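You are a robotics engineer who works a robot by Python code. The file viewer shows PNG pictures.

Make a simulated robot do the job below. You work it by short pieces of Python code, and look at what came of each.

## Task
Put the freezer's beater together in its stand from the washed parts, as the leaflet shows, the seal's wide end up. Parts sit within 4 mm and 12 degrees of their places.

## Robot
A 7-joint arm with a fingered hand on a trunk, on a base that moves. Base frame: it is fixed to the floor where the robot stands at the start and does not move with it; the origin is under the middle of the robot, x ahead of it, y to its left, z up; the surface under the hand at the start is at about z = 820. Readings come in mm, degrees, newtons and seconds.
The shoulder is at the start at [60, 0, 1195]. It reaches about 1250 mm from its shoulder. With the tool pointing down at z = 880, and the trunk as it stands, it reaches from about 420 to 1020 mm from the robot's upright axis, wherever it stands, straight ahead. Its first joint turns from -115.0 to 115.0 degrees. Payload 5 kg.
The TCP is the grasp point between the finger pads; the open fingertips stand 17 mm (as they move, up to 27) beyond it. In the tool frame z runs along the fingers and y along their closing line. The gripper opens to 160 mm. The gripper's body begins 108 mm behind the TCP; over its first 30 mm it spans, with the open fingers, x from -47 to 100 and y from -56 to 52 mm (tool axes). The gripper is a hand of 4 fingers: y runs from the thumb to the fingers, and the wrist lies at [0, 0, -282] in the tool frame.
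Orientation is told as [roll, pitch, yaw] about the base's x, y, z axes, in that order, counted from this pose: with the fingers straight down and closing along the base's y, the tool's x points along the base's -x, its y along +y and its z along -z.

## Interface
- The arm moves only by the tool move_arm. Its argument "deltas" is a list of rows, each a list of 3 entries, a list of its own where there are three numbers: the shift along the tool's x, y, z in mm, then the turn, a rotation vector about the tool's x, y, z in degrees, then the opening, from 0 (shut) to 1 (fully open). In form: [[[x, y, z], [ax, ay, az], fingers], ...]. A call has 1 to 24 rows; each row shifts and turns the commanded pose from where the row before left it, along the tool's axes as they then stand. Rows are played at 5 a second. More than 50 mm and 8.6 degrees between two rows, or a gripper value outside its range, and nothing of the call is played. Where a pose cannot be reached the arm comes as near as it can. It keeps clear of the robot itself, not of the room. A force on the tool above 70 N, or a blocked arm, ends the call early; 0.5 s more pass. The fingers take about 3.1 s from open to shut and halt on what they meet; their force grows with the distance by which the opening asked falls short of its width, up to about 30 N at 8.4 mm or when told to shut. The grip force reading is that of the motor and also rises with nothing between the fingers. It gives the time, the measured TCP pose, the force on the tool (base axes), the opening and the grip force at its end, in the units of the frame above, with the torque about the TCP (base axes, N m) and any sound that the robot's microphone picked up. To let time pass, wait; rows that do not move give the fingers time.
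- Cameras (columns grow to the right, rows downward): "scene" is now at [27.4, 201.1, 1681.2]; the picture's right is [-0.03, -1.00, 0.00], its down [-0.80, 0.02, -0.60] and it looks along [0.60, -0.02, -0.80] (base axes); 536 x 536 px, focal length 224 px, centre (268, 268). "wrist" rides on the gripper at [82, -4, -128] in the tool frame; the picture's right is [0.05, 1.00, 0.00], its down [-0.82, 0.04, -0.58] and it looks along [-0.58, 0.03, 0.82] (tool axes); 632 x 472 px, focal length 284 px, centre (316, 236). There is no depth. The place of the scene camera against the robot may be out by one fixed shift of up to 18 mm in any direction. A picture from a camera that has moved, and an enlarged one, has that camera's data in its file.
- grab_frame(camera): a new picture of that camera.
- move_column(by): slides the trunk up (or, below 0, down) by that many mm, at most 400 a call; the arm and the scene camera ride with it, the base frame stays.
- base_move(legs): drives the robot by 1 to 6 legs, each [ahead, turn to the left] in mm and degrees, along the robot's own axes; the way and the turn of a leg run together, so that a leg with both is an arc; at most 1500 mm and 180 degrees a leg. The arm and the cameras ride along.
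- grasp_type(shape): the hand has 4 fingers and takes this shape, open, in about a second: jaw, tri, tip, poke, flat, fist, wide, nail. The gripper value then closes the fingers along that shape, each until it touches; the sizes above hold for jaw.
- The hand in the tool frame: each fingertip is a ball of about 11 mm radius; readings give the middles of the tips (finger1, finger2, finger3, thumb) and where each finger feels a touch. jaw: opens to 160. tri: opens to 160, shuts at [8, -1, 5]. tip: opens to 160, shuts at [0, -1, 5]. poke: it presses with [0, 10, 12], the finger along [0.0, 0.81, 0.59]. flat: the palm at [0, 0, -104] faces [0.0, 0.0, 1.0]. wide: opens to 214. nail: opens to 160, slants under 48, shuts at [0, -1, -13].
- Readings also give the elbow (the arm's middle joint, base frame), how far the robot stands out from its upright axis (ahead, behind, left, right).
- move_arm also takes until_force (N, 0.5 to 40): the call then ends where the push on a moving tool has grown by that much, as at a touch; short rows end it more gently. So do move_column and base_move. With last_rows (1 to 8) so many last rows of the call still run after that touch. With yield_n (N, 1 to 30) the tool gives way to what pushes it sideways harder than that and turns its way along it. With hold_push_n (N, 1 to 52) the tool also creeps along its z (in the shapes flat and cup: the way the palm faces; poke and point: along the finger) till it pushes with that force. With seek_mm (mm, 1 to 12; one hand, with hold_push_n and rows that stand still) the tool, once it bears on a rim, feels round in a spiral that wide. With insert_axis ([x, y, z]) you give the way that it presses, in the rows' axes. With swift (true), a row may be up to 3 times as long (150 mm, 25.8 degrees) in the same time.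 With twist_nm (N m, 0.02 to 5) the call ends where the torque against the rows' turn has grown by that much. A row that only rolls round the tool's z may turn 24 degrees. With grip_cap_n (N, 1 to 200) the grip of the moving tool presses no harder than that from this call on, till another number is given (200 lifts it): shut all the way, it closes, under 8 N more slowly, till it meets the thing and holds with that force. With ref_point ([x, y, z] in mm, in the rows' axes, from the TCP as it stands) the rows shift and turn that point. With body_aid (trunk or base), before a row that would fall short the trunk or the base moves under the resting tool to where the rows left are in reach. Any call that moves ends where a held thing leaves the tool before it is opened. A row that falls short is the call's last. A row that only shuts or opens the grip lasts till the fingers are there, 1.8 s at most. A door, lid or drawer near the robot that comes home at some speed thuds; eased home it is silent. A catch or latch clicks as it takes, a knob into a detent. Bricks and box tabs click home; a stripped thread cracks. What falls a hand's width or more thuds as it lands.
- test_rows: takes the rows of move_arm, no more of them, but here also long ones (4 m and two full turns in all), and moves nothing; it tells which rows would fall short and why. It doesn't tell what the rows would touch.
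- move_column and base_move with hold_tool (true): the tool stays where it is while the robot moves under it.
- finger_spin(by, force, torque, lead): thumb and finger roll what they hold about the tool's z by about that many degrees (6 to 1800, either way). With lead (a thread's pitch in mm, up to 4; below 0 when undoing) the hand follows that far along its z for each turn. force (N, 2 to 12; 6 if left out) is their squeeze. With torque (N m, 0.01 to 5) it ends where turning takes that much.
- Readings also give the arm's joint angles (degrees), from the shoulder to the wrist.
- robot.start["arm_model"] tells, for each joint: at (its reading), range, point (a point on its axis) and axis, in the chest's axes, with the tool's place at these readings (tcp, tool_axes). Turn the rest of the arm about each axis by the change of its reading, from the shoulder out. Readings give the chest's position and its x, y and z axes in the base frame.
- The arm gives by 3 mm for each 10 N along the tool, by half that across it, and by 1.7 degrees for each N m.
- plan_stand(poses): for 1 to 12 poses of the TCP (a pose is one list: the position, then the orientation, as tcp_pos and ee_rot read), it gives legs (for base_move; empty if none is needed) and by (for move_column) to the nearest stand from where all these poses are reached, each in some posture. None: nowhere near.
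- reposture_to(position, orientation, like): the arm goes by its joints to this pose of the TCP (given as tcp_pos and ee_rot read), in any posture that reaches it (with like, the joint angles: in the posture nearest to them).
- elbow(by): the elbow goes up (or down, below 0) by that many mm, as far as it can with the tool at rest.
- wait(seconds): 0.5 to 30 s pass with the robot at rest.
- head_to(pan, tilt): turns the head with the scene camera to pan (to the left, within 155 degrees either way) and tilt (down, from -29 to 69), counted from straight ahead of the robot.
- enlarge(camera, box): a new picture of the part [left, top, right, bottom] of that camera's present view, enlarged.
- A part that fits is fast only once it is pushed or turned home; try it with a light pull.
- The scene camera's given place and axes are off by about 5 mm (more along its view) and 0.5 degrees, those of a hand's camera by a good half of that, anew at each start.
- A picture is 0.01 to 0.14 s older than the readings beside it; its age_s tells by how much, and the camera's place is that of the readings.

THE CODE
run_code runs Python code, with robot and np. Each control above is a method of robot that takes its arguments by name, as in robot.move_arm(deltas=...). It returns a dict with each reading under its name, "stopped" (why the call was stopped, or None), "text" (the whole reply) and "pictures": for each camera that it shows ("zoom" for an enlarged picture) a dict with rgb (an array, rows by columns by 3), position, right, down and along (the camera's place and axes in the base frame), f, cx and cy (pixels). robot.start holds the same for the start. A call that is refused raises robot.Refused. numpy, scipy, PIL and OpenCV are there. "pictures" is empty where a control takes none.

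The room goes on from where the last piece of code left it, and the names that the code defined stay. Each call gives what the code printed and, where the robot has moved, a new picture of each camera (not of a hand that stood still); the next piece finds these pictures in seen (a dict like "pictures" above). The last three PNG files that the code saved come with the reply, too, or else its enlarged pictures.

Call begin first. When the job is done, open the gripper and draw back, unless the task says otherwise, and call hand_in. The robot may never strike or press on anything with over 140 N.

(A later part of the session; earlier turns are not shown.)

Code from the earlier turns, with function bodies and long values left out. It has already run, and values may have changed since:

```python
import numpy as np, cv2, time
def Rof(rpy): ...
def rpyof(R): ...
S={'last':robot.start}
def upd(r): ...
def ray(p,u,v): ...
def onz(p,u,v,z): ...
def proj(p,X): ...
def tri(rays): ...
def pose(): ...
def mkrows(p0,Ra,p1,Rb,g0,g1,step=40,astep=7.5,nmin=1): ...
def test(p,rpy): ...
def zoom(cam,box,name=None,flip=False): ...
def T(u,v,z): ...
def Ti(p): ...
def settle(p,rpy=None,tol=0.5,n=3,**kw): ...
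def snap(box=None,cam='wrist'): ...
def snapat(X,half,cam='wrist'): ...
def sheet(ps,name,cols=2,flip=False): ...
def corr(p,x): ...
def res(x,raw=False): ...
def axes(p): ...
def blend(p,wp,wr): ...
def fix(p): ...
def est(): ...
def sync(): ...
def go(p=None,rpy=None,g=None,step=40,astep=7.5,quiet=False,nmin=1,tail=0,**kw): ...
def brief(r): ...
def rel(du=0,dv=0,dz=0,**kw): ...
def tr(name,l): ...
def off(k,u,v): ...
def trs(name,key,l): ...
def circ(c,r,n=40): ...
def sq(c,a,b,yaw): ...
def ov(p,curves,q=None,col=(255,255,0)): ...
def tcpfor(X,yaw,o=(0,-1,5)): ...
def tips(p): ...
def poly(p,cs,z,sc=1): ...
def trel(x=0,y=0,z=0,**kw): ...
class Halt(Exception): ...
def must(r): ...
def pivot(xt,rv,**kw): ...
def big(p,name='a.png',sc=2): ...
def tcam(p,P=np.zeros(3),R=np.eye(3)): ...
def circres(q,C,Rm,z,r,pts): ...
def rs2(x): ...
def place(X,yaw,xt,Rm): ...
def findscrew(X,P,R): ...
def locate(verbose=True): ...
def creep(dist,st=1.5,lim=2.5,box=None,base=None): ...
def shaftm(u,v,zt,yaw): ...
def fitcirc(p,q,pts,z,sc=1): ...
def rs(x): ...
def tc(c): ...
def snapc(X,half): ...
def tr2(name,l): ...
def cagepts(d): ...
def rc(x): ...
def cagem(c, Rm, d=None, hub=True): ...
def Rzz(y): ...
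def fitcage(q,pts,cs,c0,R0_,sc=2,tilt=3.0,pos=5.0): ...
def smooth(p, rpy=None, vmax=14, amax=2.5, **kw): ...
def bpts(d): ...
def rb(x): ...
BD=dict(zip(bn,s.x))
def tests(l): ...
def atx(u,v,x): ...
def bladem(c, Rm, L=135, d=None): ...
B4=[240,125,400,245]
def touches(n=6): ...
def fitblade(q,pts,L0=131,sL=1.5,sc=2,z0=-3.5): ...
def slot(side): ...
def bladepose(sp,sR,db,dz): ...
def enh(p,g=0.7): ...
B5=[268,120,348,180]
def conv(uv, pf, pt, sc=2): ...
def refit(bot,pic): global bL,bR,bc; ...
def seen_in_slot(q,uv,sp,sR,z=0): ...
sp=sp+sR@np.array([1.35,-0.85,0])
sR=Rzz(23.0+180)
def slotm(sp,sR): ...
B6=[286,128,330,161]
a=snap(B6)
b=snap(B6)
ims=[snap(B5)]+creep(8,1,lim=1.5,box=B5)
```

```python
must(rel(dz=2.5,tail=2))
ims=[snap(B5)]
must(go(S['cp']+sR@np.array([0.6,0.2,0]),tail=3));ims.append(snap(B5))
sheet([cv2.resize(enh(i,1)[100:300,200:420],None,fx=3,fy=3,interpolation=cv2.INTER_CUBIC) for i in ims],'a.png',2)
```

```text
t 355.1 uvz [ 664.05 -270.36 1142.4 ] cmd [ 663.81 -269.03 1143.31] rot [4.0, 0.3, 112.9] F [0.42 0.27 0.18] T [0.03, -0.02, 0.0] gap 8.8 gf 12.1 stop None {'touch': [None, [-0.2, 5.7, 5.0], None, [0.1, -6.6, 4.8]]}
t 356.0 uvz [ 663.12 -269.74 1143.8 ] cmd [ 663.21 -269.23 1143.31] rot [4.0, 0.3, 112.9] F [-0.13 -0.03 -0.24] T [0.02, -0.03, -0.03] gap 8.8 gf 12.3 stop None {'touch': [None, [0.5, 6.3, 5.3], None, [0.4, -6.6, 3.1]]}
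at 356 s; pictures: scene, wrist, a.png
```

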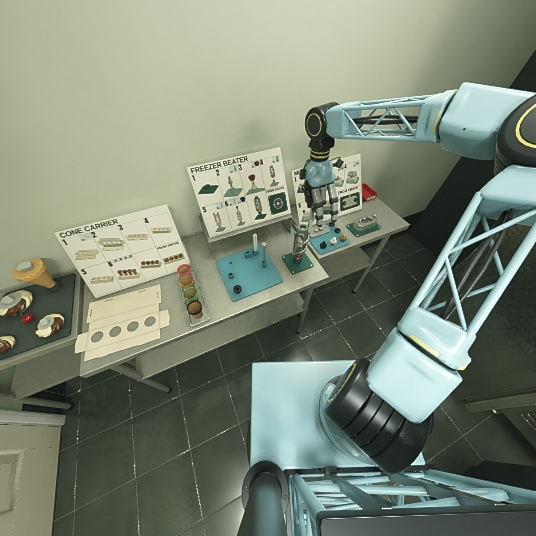

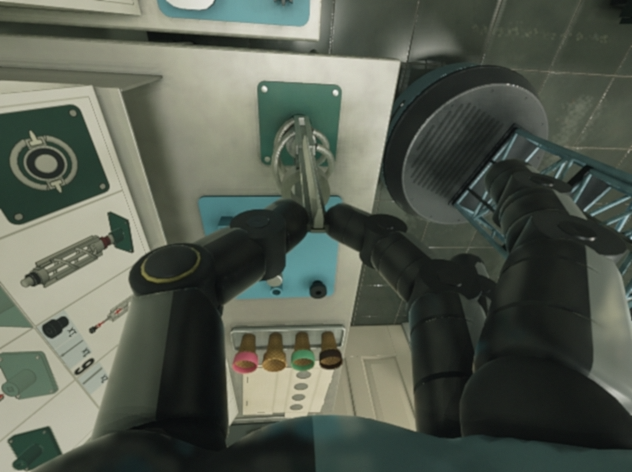

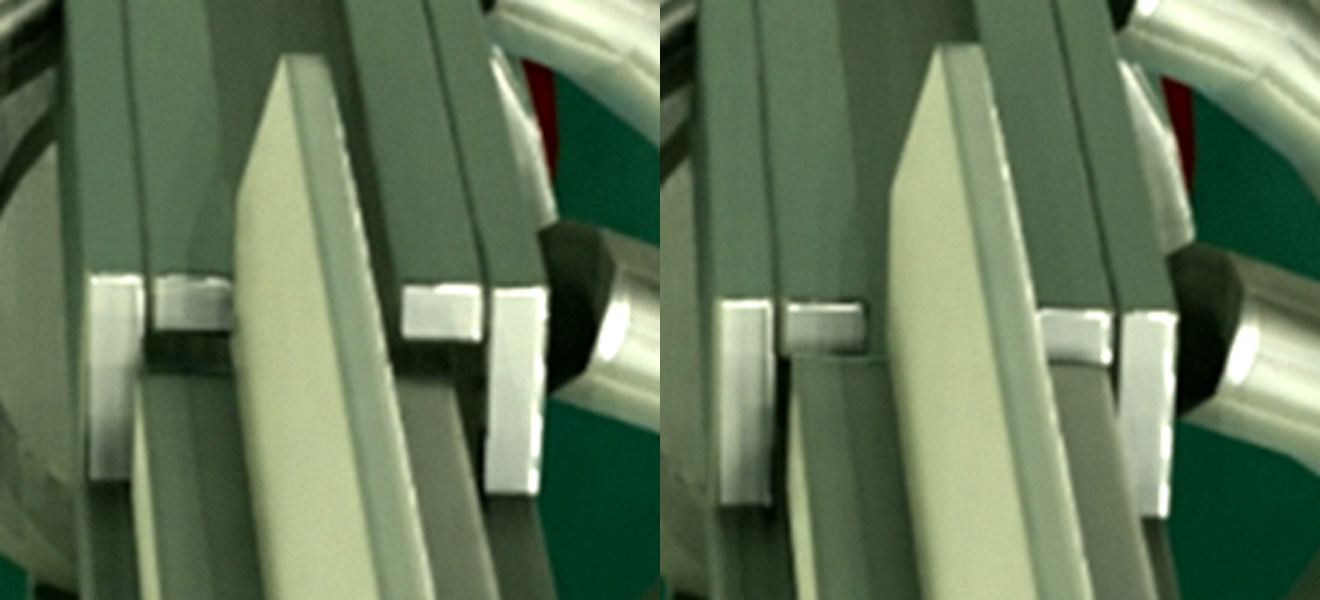

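```python
def close(ims,name='a.png'): sheet([cv2.resize(enh(i,1)[100:300,200:420],None,fx=2,fy=2,interpolation=cv2.INTER_CUBIC) for i in ims],name,3)
must(go(S['cp']+sR@np.array([-0.1,-0.9,0]),tail=3));ims=[snap(B5)]
must(rel(dz=-0.7,tail=3));ims.append(snap(B5))
close(ims)
```

```text
t 356.9 uvz [ 662.93 -269.67 1143.7 ] cmd [ 663.31 -268.33 1143.31] rot [4.0, 0.3, 112.9] F [ 0.12  0.55 -0.16] T [0.01, 0.0, 0.02] gap 8.8 gf 12.8 stop None {'touch': [None, [-0.2, 6.2, 5.1], None, [0.6, -6.4, 4.3]]}
t 357.8 uvz [ 663.46 -269.45 1142.5 ] cmd [ 663.31 -268.33 1142.61] rot [4.0, 0.3, 112.9] F [-0.36 -0.1  -0.38] T [-0.03, 0.02, 0.03] gap 8.8 gf 12.0 stop None {'touch': [None, [0.5, 6.2, 5.3], None, [0.3, -6.1, 4.1]]}
at 358 s; pictures: scene, wrist, a.png
```

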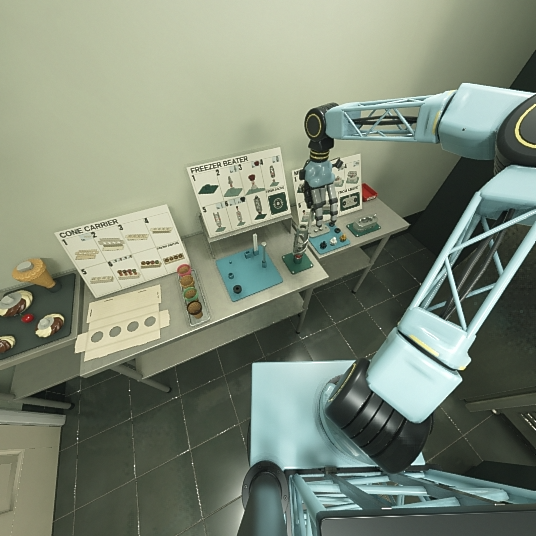

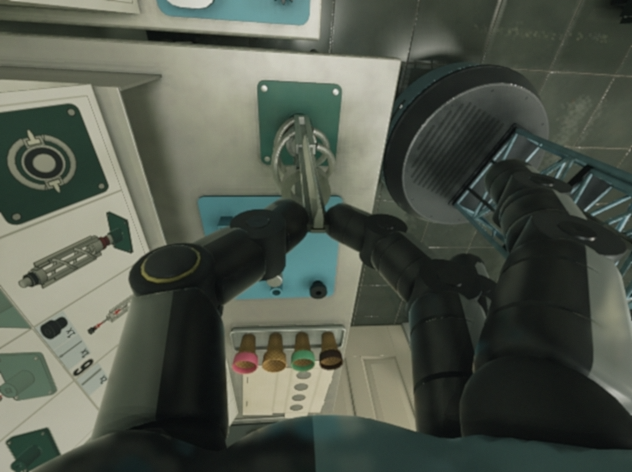

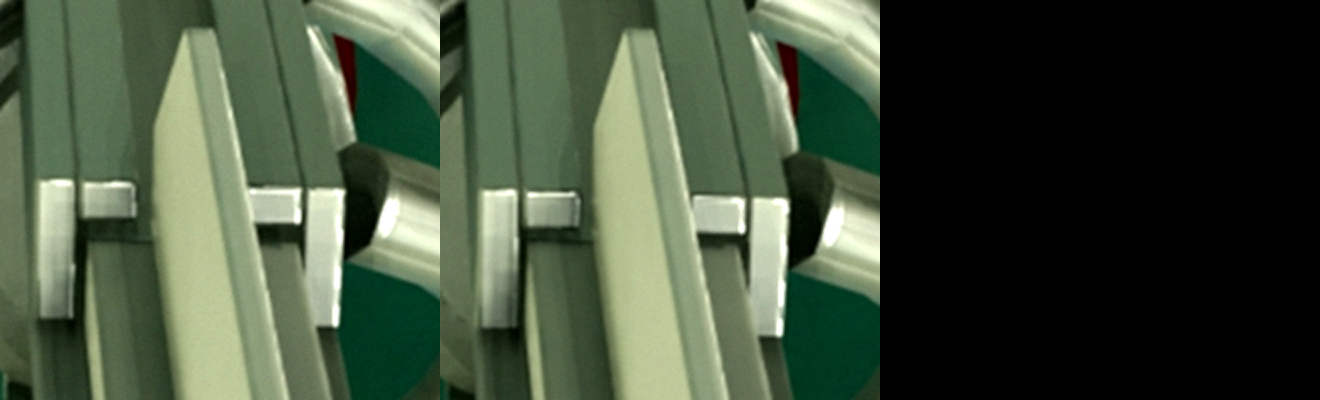

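```python
ims=creep(6,1,lim=1.5,box=B5)
close(ims)
```

```text
z 1141.6 F [-0.18  0.12 -0.15] T [-0.01 -0.05  0.04] gap 8.8 []
z 1140.6 F [-0.29 -0.16 -0.13] T [ 0.01 -0.    0.  ] gap 8.8 []
z 1139.6 F [-0.23 -0.1   0.05] T [ 0.01 -0.02  0.01] gap 8.8 []
z 1138.6 F [ 0.07  0.04 -0.4 ] T [-0.02  0.01 -0.02] gap 8.8 []
z 1137.6 F [ 0.07 -0.04 -0.08] T [-0.01  0.01 -0.02] gap 8.8 []
z 1136.6 F [-0.37  0.07 -0.19] T [ 0.02 -0.02  0.02] gap 8.8 []
at 364 s; pictures: scene, wrist, a.png
```

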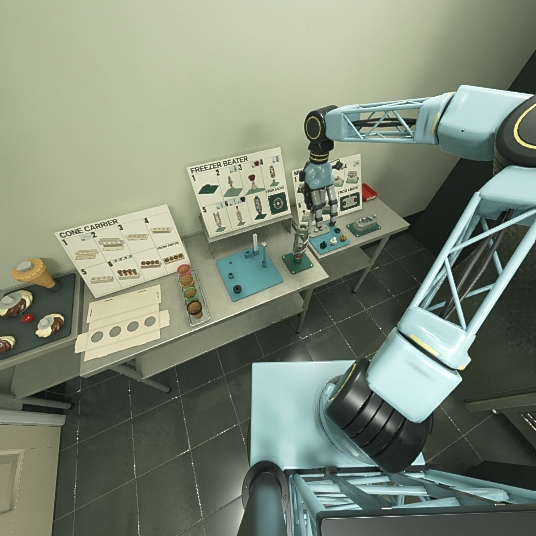

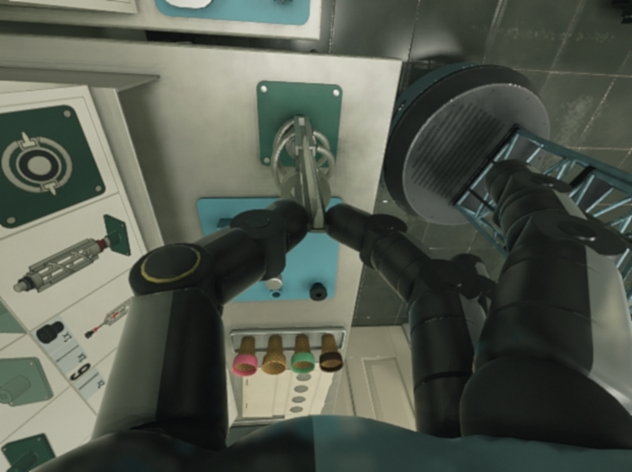

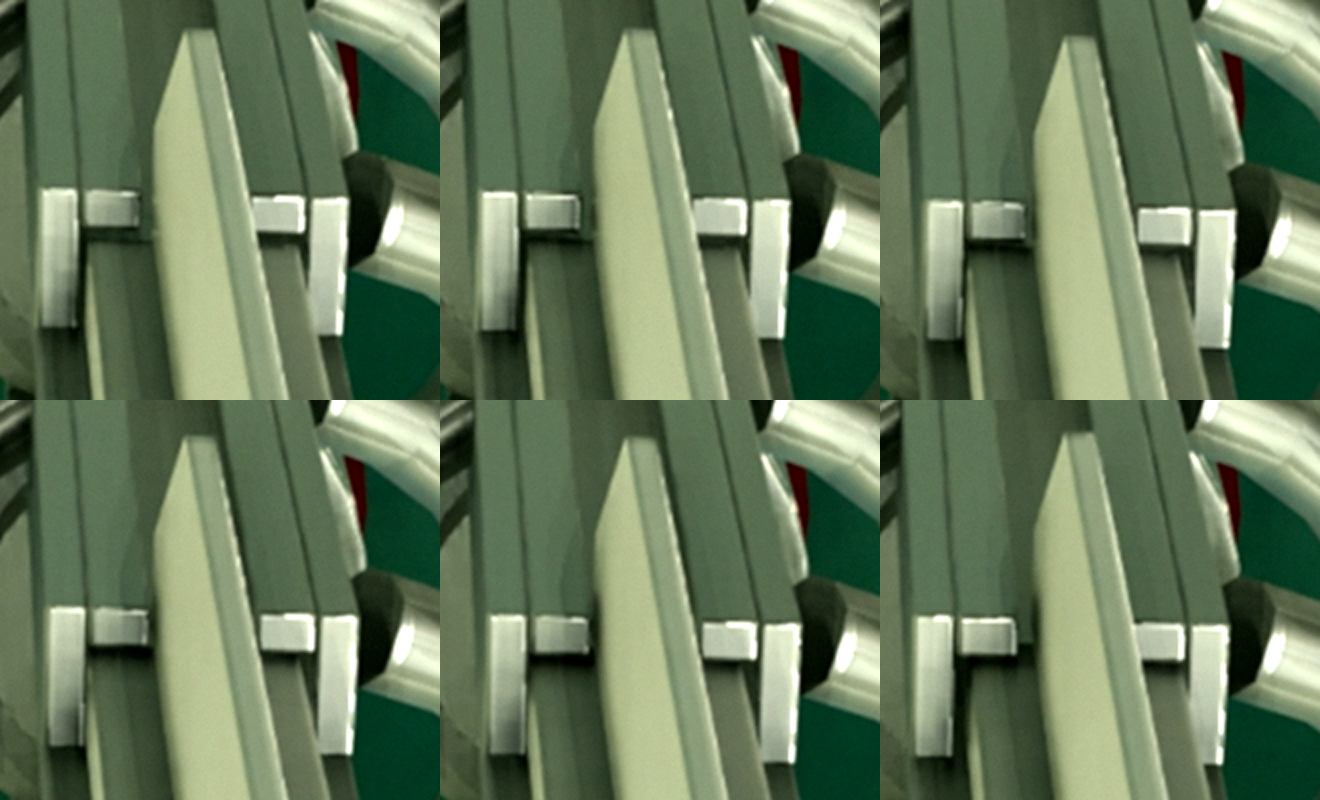

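```python
ims=creep(S['cp'][2]-1070,5,lim=2)
ims=creep(6,2,lim=1.5)
z=snapat(sp+[0,0,-30],35,'scene');big(z,'b.png',1.5)
big(snap([216,120,416,270]),'a.png',1.5)
```

```text
z 1131.6 F [ 0.04  0.02 -0.55] T [ 0.02  0.01 -0.01] gap 8.8 []
z 1126.6 F [0.24 0.17 0.1 ] T [-0.01  0.   -0.02] gap 8.8 []
z 1121.6 F [ 0.06  0.26 -0.2 ] T [0. 0. 0.] gap 8.8 []
z 1116.6 F [-0.35 -0.14 -0.28] T [-0.01  0.02  0.01] gap 8.8 []
z 1111.6 F [-0.19  0.22 -0.3 ] T [0.01 0.03 0.  ] gap 8.8 []
z 1106.6 F [ 0.17 -0.13 -0.2 ] T [0.04 0.02 0.01] gap 8.8 []
z 1101.6 F [ 0.08 -0.08 -0.25] T [-0.04 -0.01 -0.02] gap 8.8 []
z 1096.6 F [ 0.09 -0.05 -0.5 ] T [ 0.01 -0.02  0.  ] gap 8.9 []
z 1091.6 F [ 0.31 -0.16 -0.26] T [0.03 0.02 0.01] gap 8.9 []
z 1086.6 F [-0.17  0.13 -0.34] T [-0.   -0.03  0.03] gap 8.9 []
z 1081.6 F [ 0.45 -0.01 -0.18] T [-0.04 -0.   -0.01] gap 8.9 []
z 1076.6 F [-0.21 -0.14  0.02] T [-0.01  0.   -0.01] gap 8.9 []
z 1071.6 F [ 0.51 -0.18 -0.39] T [-0.   -0.01  0.01] gap 8.9 []
z 1070.0 F [-0.2   0.09 -0.28] T [-0.03  0.01  0.01] gap 8.9 []
z 1068.0 F [-0.18  0.09 -0.36] T [-0.01  0.01 -0.03] gap 8.9 []
z 1066.0 F [ 0.1   0.29 -0.41] T [-0.01  0.02  0.02] gap 8.9 []
z 1064.0 F [-0.16  0.21  0.01] T [0.   0.01 0.03] gap 8.9 []
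at 380 s; pictures: scene, wrist, b.png, a.png
```

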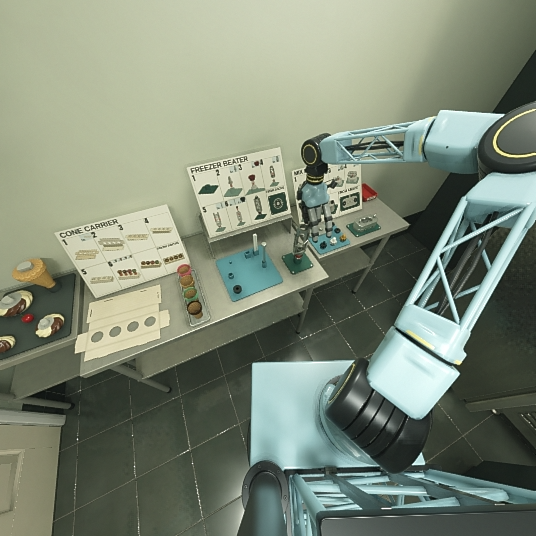

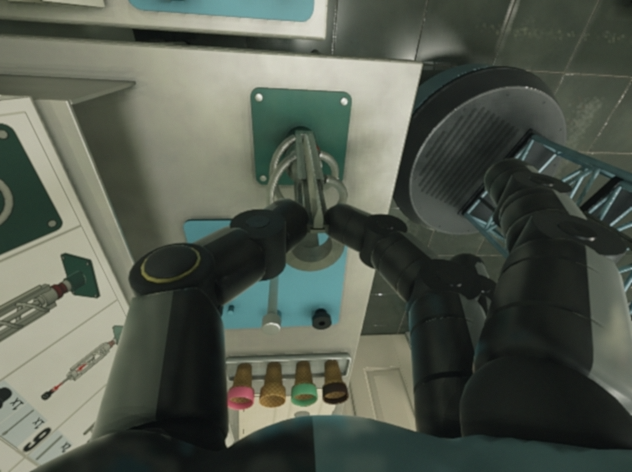

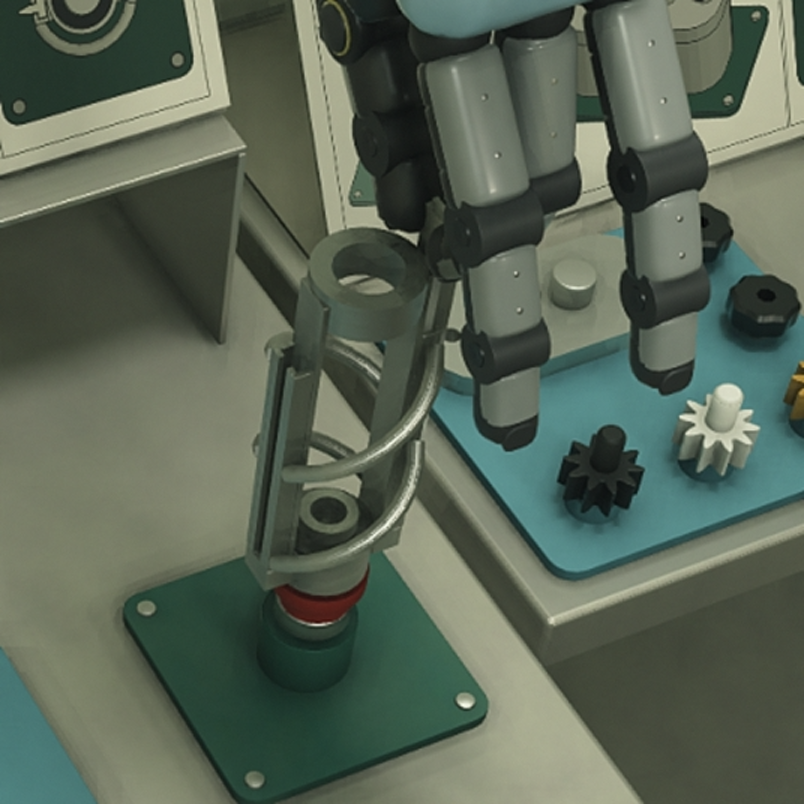

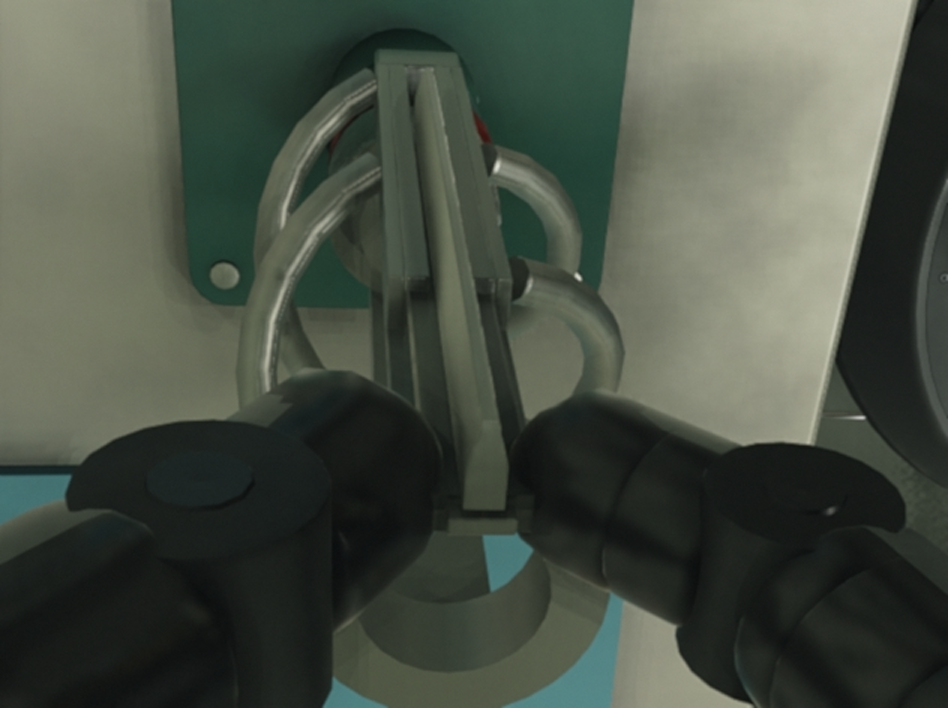

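```python
r=go(g=0.13,tail=5);print(r['text'][:400])
must(rel(dz=15,step=5))
must(rel(dv=-25,dz=15,step=8,tail=3,g=0.3))
P,R=locate()
PS=snap([226,120,406,255]);PS['cp'],PS['cR']=P,R
big(enh(PS,1))
z=snapat(sp+[0,0,-50],35,'scene');big(z,'b.png',1.5)
```

```text
t 382.6 uvz [ 663.61 -268.32 1063.9 ] cmd [ 663.31 -268.33 1064.  ] rot [4.0, 0.3, 112.9] F [-0.2  -0.08 -0.28] T [0.0, -0.01, -0.01] gap 20.7 gf 0.1 stop None {}
t: 382.6
tcp_pos: [715.7, 12.3, 1063.9]
ee_rot: [4.0, 0.3, 112.9]
contact_force: [-0.6, 0.8, -0.2]
mean force: [-0.15, -0.15, -0.28]
ft_torque: [0.0, -0.01, -0.01]
finger_gap: 20.7
grip_force: 0.1
shape: tip
fingertips: [[30.2, 124.7, -14.5], [0.3, 21.3, 5.4], [-30.5, 124.9, -15.0], [0.5, -22.7, 4.5]]
joint angles: [42.0, 50.2, 67.1, 99.1, -49.5, 70.6, -163.1]
elbow: [382.1, -231.9, 1500.3]
joints
t 383.6 uvz [ 662.38 -269.43 1078.  ] cmd [ 663.31 -268.33 1079.  ] rot [4.0, 0.3, 112.9] F [ 0.14  0.59 -0.1 ] T [0.01, 0.0, 0.0] gap 20.7 gf 0.1 stop None {}
t 385.1 uvz [ 662.15 -293.78 1095.1 ] cmd [ 663.31 -293.33 1094.  ] rot [4.0, 0.3, 112.9] F [-0.26 -0.3  -0.12] T [0.01, 0.03, -0.01] gap 47.1 gf 0.1 stop None {}
locate n 3 d uvz [0.78 0.55 0.05] rot [ 0.07 -0.07 -0.04] res [-0.42 -0.02  0.54 -0.26 -0.3   0.41]
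at 385 s; pictures: scene, wrist, a.png, b.png
```

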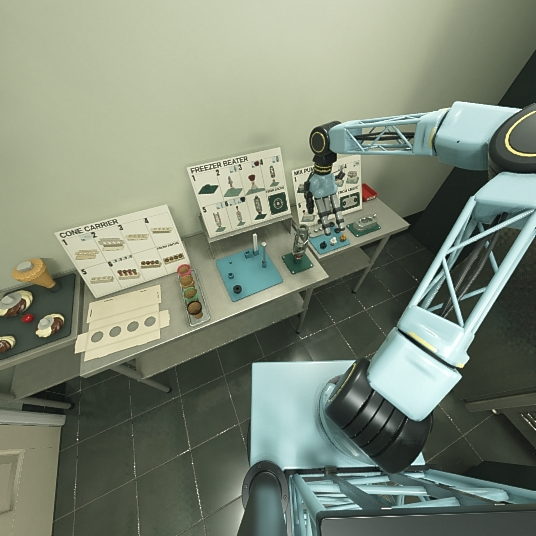

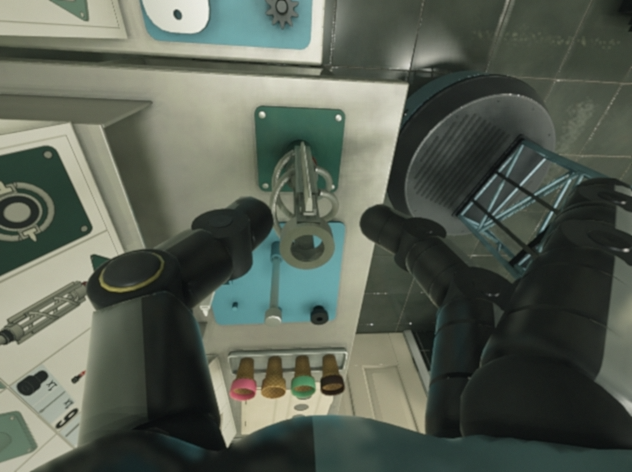

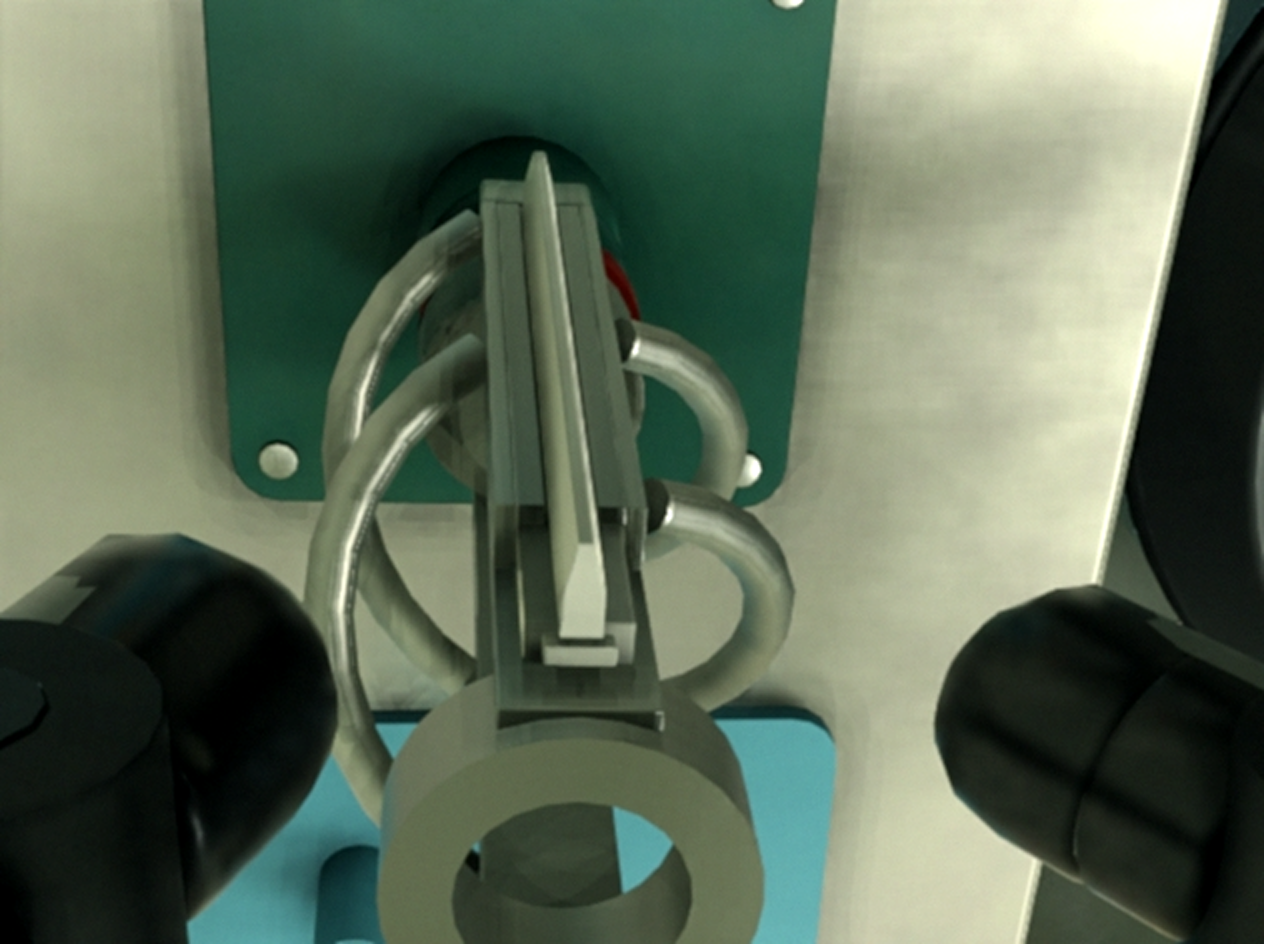

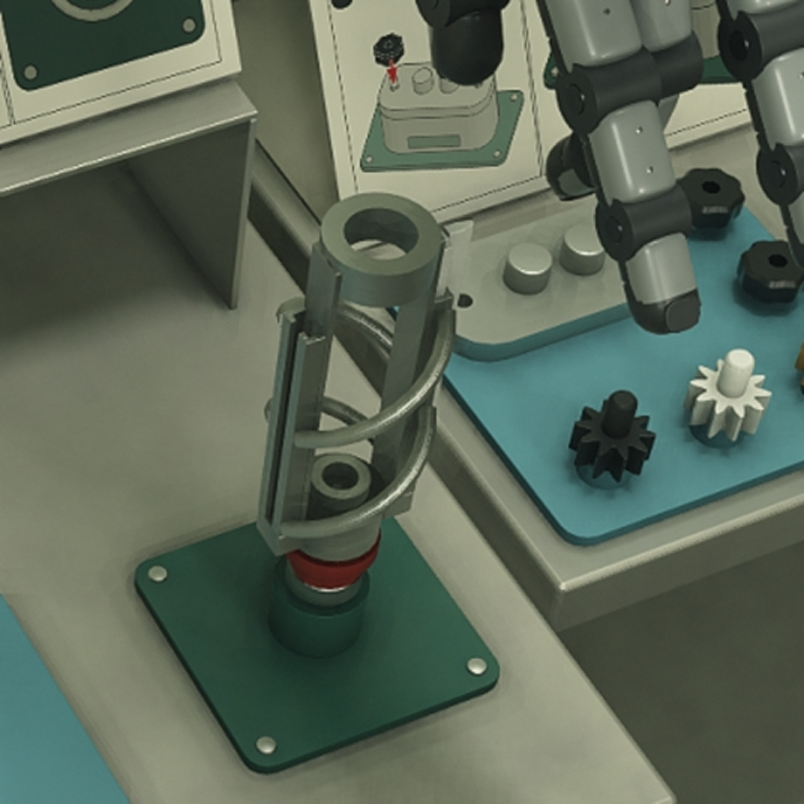

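```python
must(rel(dz=45,step=15))
must(go(T(680,-120,1140),[0,0,23],step=30))
r=upd(robot.grasp_type(shape='jaw'));S['g']=1.0
must(go(T(720,-80,1120),[0,0,-67],g=0.17,tail=6))
print(S['last']['fingertips'],S['last']['joint angles'])
RR=Rzz(23+BD['yR']);cR_=T(BD['uR'],BD['vR'],BD['zR'])
yR=-67+BD['yR']
PIN=(-0.2,0.8,5)
must(go(tcpfor(cR_+RR@[0,2.5,60],yR,PIN),[0,0,yR],step=20,until_force=3))
must(go(tcpfor(cR_+RR@[0,2.5,22],yR,PIN),step=8,until_force=3,tail=3))
PS=snapc(cR_+[0,0,-35],80);big(ov(PS,bladem(cR_,RR,131),tc(PS)))
z=snapat(cR_,45,'scene');big(z,'b.png',1)
```

```text
t 386.2 uvz [ 663.63 -293.86 1140.3 ] cmd [ 663.31 -293.33 1139.  ] rot [4.0, 0.3, 112.9] F [ 0.23 -0.75  0.9 ] T [0.02, -0.01, 0.01] gap 47.1 gf 0.0 stop None {}
t 389.2 uvz [ 679.53 -121.8  1138.5 ] cmd [ 680. -120. 1140.] rot [-0.2, 0.2, 23.0] F [-0.93 -0.91 -0.8 ] T [0.05, 0.01, 0.01] gap 47.1 gf 0.1 stop None {}
t 394.0 uvz [ 719.2   -81.06 1119.9 ] cmd [ 720.  -80. 1120.] rot [-0.2, -0.1, -66.8] F [ 0.13 -0.26 -0.19] T [-0.01, 0.01, 0.0] gap 28.4 gf 0.0 stop None {}
[[29.9, 24.0, 6.3], [-0.6, 23.4, 6.2], [-30.4, 24.8, 6.6], [-0.5, -27.1, 3.9]] [5.1, 29.6, 31.4, 97.3, -17.8, 58.3, 9.4]
t 399.2 uvz [ 789.19  -81.76 1027.1 ] cmd [ 790.15  -79.82 1026.91] rot [-0.2, -0.1, -66.8] F [-0.44  0.51 -0.8 ] T [0.0, 0.02, 0.01] gap 28.3 gf 0.0 stop None {}
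t 401.4 uvz [790.38 -80.75 989.9 ] cmd [790.15 -79.82 988.91] rot [-0.2, -0.1, -66.8] F [ 0.15 -0.08 -0.41] T [0.0, 0.0, -0.04] gap 28.3 gf 0.0 stop None {}
at 401 s; pictures: scene, wrist, a.png, b.png
```

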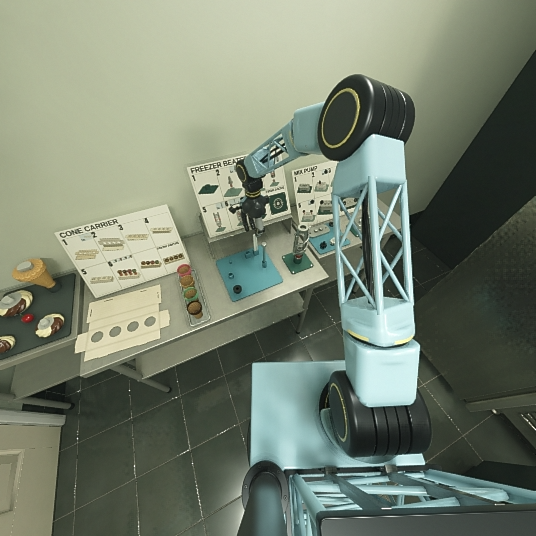

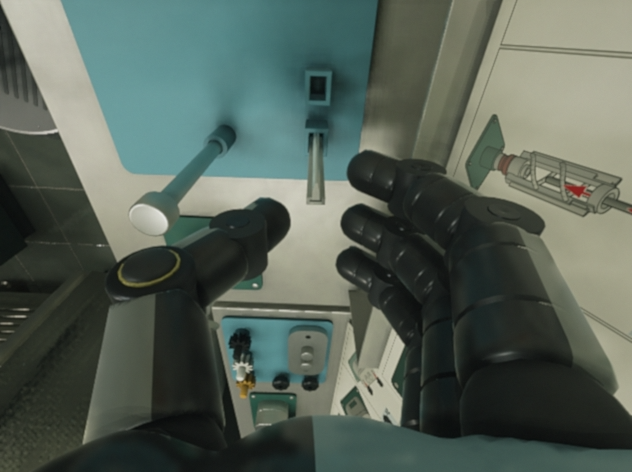

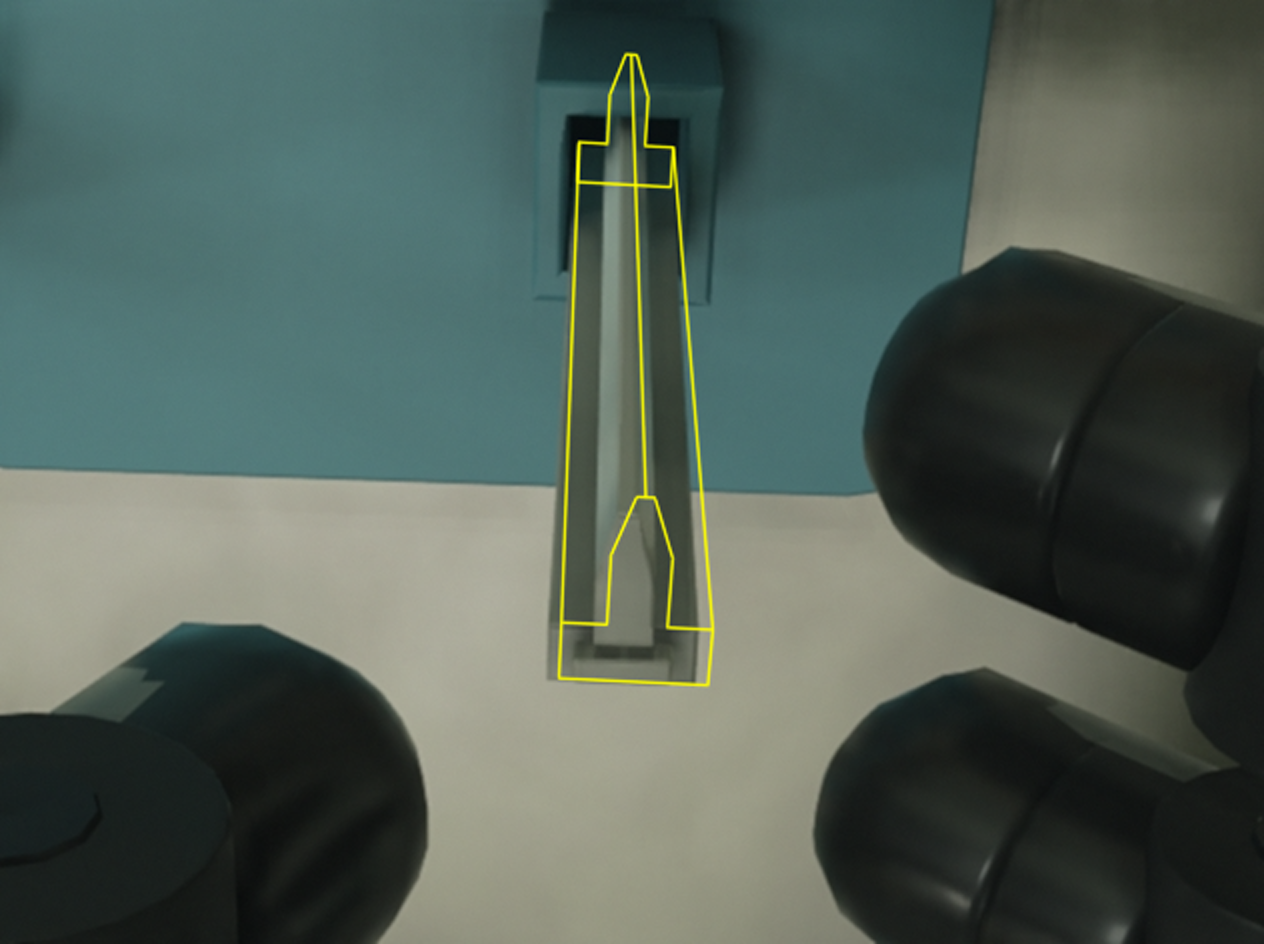

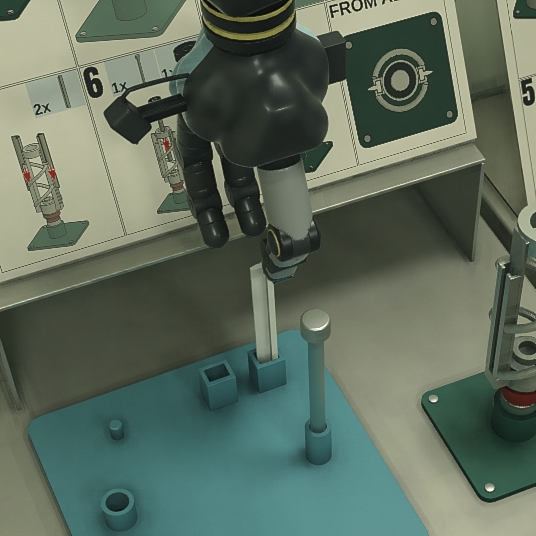

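```python
must(trel(0,-1.0,31,step=6,until_force=3,tail=1))
must(pivot([0,0.8,5],[-4,0,0],tail=3))
a=snap(B4)
im=a['rgb'].copy();cv2.rectangle(im,(265,391),(349,424),(255,0,0),1);big(im)
```

```text
t 403.1 uvz [786.91 -80.47 958.4 ] cmd [789.15 -79.82 957.91] rot [-0.2, -0.1, -66.8] F [-0.39 -0.16 -0.7 ] T [0.0, 0.02, 0.0] gap 28.3 gf 0.0 stop None {}
t 404.0 uvz [786.72 -80.17 958.9 ] cmd [788.81 -79.82 957.84] rot [4.1, 0.0, -67.0] F [0.24 0.32 0.06] T [-0.03, 0.04, 0.0] gap 28.3 gf 0.0 stop None {}
at 404 s; pictures: scene, wrist, a.png
```

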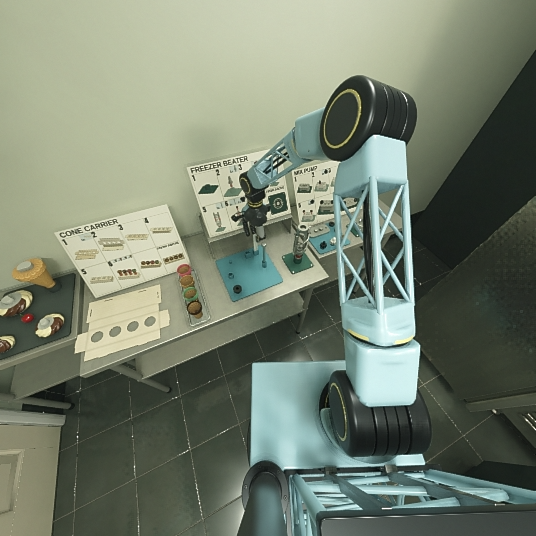

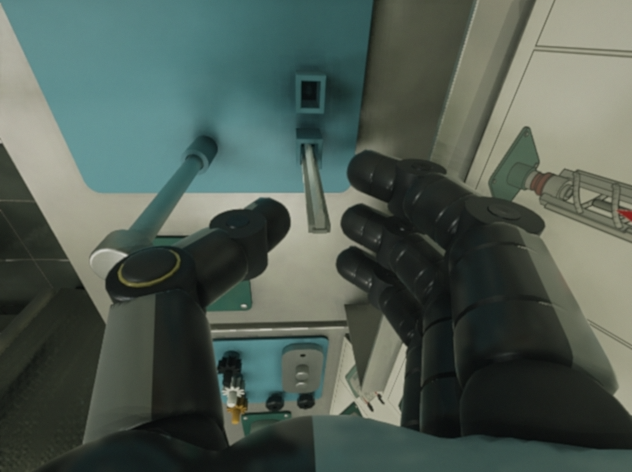

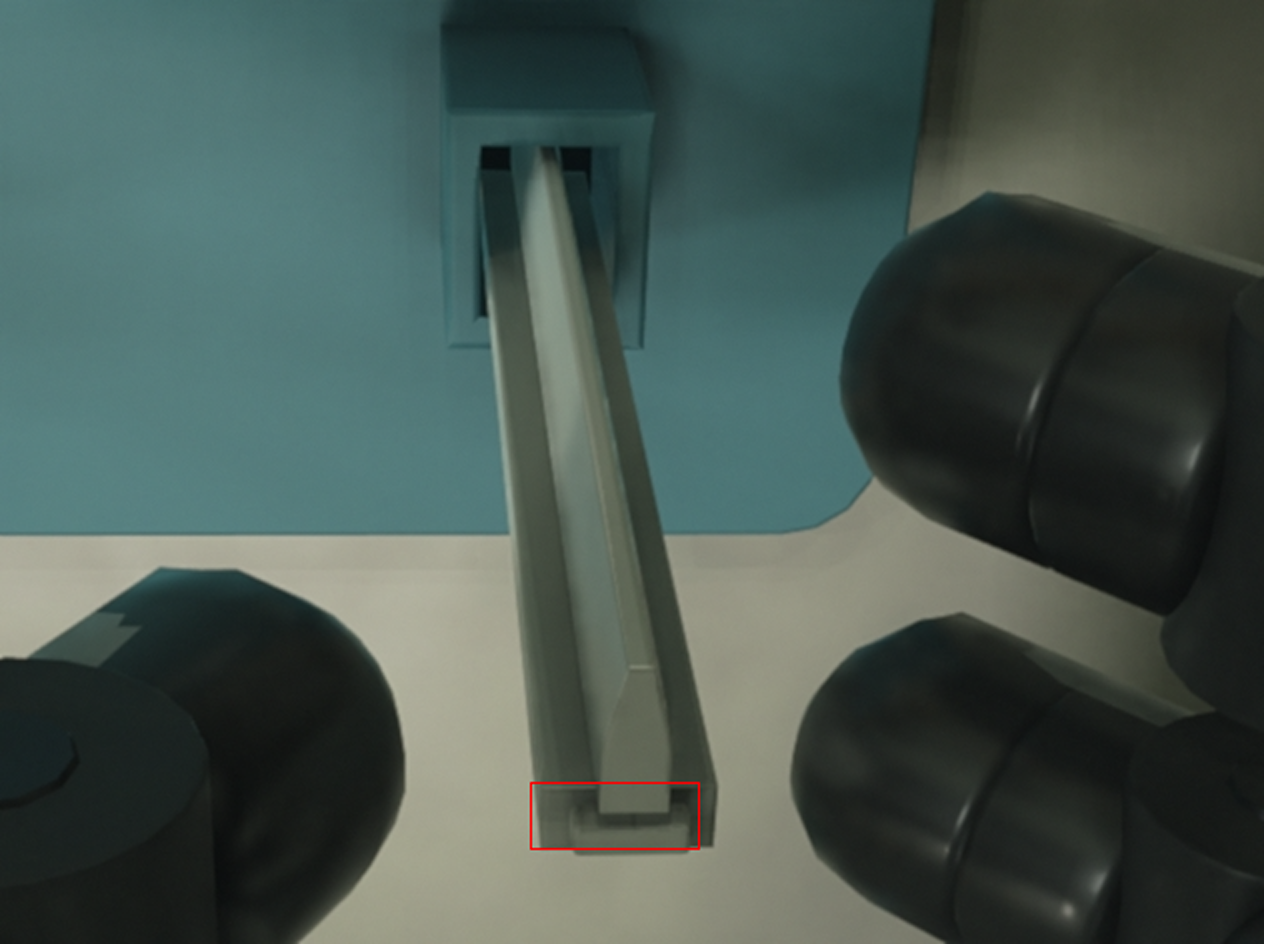

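```python
must(trel(0,0.8,0,tail=2))
r=go(g=0,tail=6,grip_cap_n=6);ims=[snap(B4)]
r=go(g=0,tail=4,grip_cap_n=12);ims.append(snap(B4))
touches(4);print(S['last']['fingertips'])
sheet(ims,'a.png',2)
```

```text
t 404.7 uvz [788.49 -79.83 957.6 ] cmd [789.6  -79.82 957.89] rot [4.1, 0.0, -67.0] F [-0.07 -0.25 -0.42] T [0.0, -0.04, 0.0] gap 28.3 gf 0.1 stop None {}
t 407.1 uvz [788.58 -79.87 957.5 ] cmd [789.6  -79.82 957.89] rot [4.1, 0.0, -67.0] F [ 0.17 -0.04  0.08] T [0.01, -0.01, -0.01] gap 6.3 gf 6.5 stop None {'touch': [None, [0.0, 4.6, 6.5], None, [-0.1, -7.9, 4.1]]}
t 408.3 uvz [788.58 -79.87 957.5 ] cmd [789.6  -79.82 957.89] rot [4.1, 0.0, -67.0] F [ 0.   -0.12  0.25] T [0.0, 0.0, 0.0] gap 2.1 gf 12.1 stop None {'touch': [None, [0.4, 5.9, 6.7], None, [0.1, -5.0, 3.4]]}
touch mean [ 0.4   5.85  6.95  0.12 -6.35  4.47] 4 gap 1.2 [None, [0.2, 5.7, 7.0], None, [0.0, -5.6, 4.6]]
[[30.1, 2.9, 3.9], [-0.6, 14.8, 7.7], [-30.4, 0.2, 3.9], [-0.5, -16.0, 4.4]]
at 410 s; pictures: scene, wrist, a.png
```

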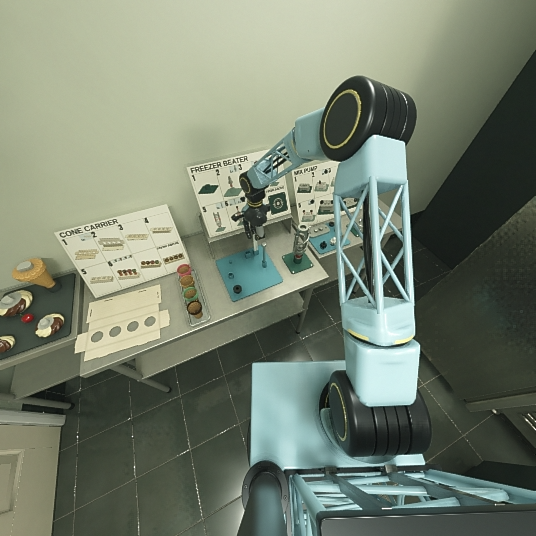

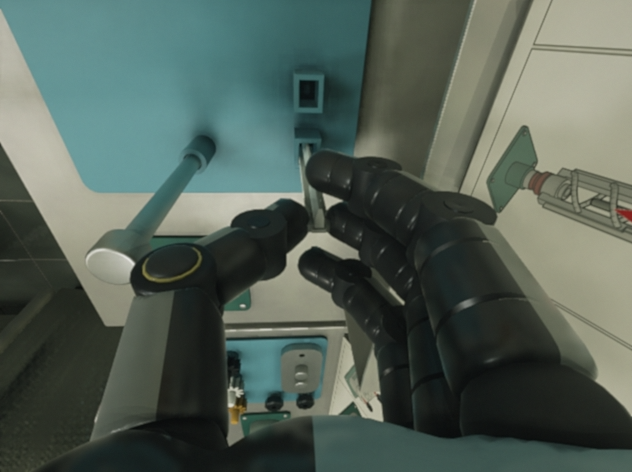

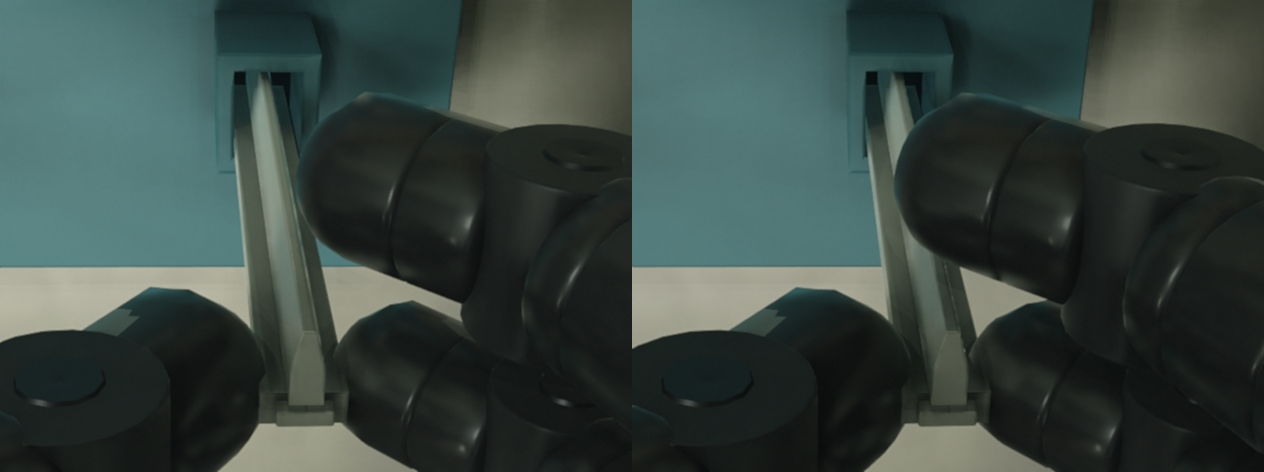

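```python
for i in range(8):
    r=must(rel(dz=4,step=2,tail=3,quiet=True));print(Ti(r['mean force']),r['finger_gap'],r.get('touch'))
    if r['mean force'][2]<-2: raise Halt('drag')
must(rel(dz=40,step=8,tail=3))
PS=snap(B4);big(enh(PS,1))
```

```text
[ 0.51  0.14 -0.27] 1.2 [None, [0.1, 6.0, 6.8], None, [0.3, -6.4, 5.6]]
[ 0.17 -0.03 -0.23] 0.0 [None, [-0.3, 6.4, 6.9], None, [0.2, -6.2, 4.8]]
[-0.33 -0.1  -0.57] 0.3 [None, [1.1, 6.1, 6.7], None, [0.0, -6.2, 5.5]]
[ 0.12  0.03 -0.25] 0.3 [None, [-0.4, 5.8, 6.6], None, [0.3, -6.1, 4.8]]
[-0.27 -0.15 -0.31] 0.3 [None, [0.1, 6.5, 6.9], None, [0.5, -5.4, 4.8]]
[-0.34 -0.18 -0.39] 0.3 [None, [-0.4, 5.3, 7.2], None, [0.6, -7.0, 5.6]]
[ 0.17 -0.27 -0.34] 0.3 [None, [0.2, 5.4, 6.8], None, [-0.6, -6.1, 5.5]]
[-0.25  0.56  0.22] 0.3 [None, [0.5, 6.3, 6.6], None, [-0.2, -5.2, 4.9]]
t 421.0 uvz [ 788.18  -81.33 1030.8 ] cmd [ 789.6   -79.82 1029.89] rot [4.0, 0.0, -67.0] F [ 0.09 -0.21 -0.09] T [0.0, -0.01, 0.02] gap 0.3 gf 11.9 stop None {'touch': [None, [-0.1, 6.0, 7.0], None, [-0.2, -5.4, 5.2]]}
at 421 s; pictures: scene, wrist, a.png
```

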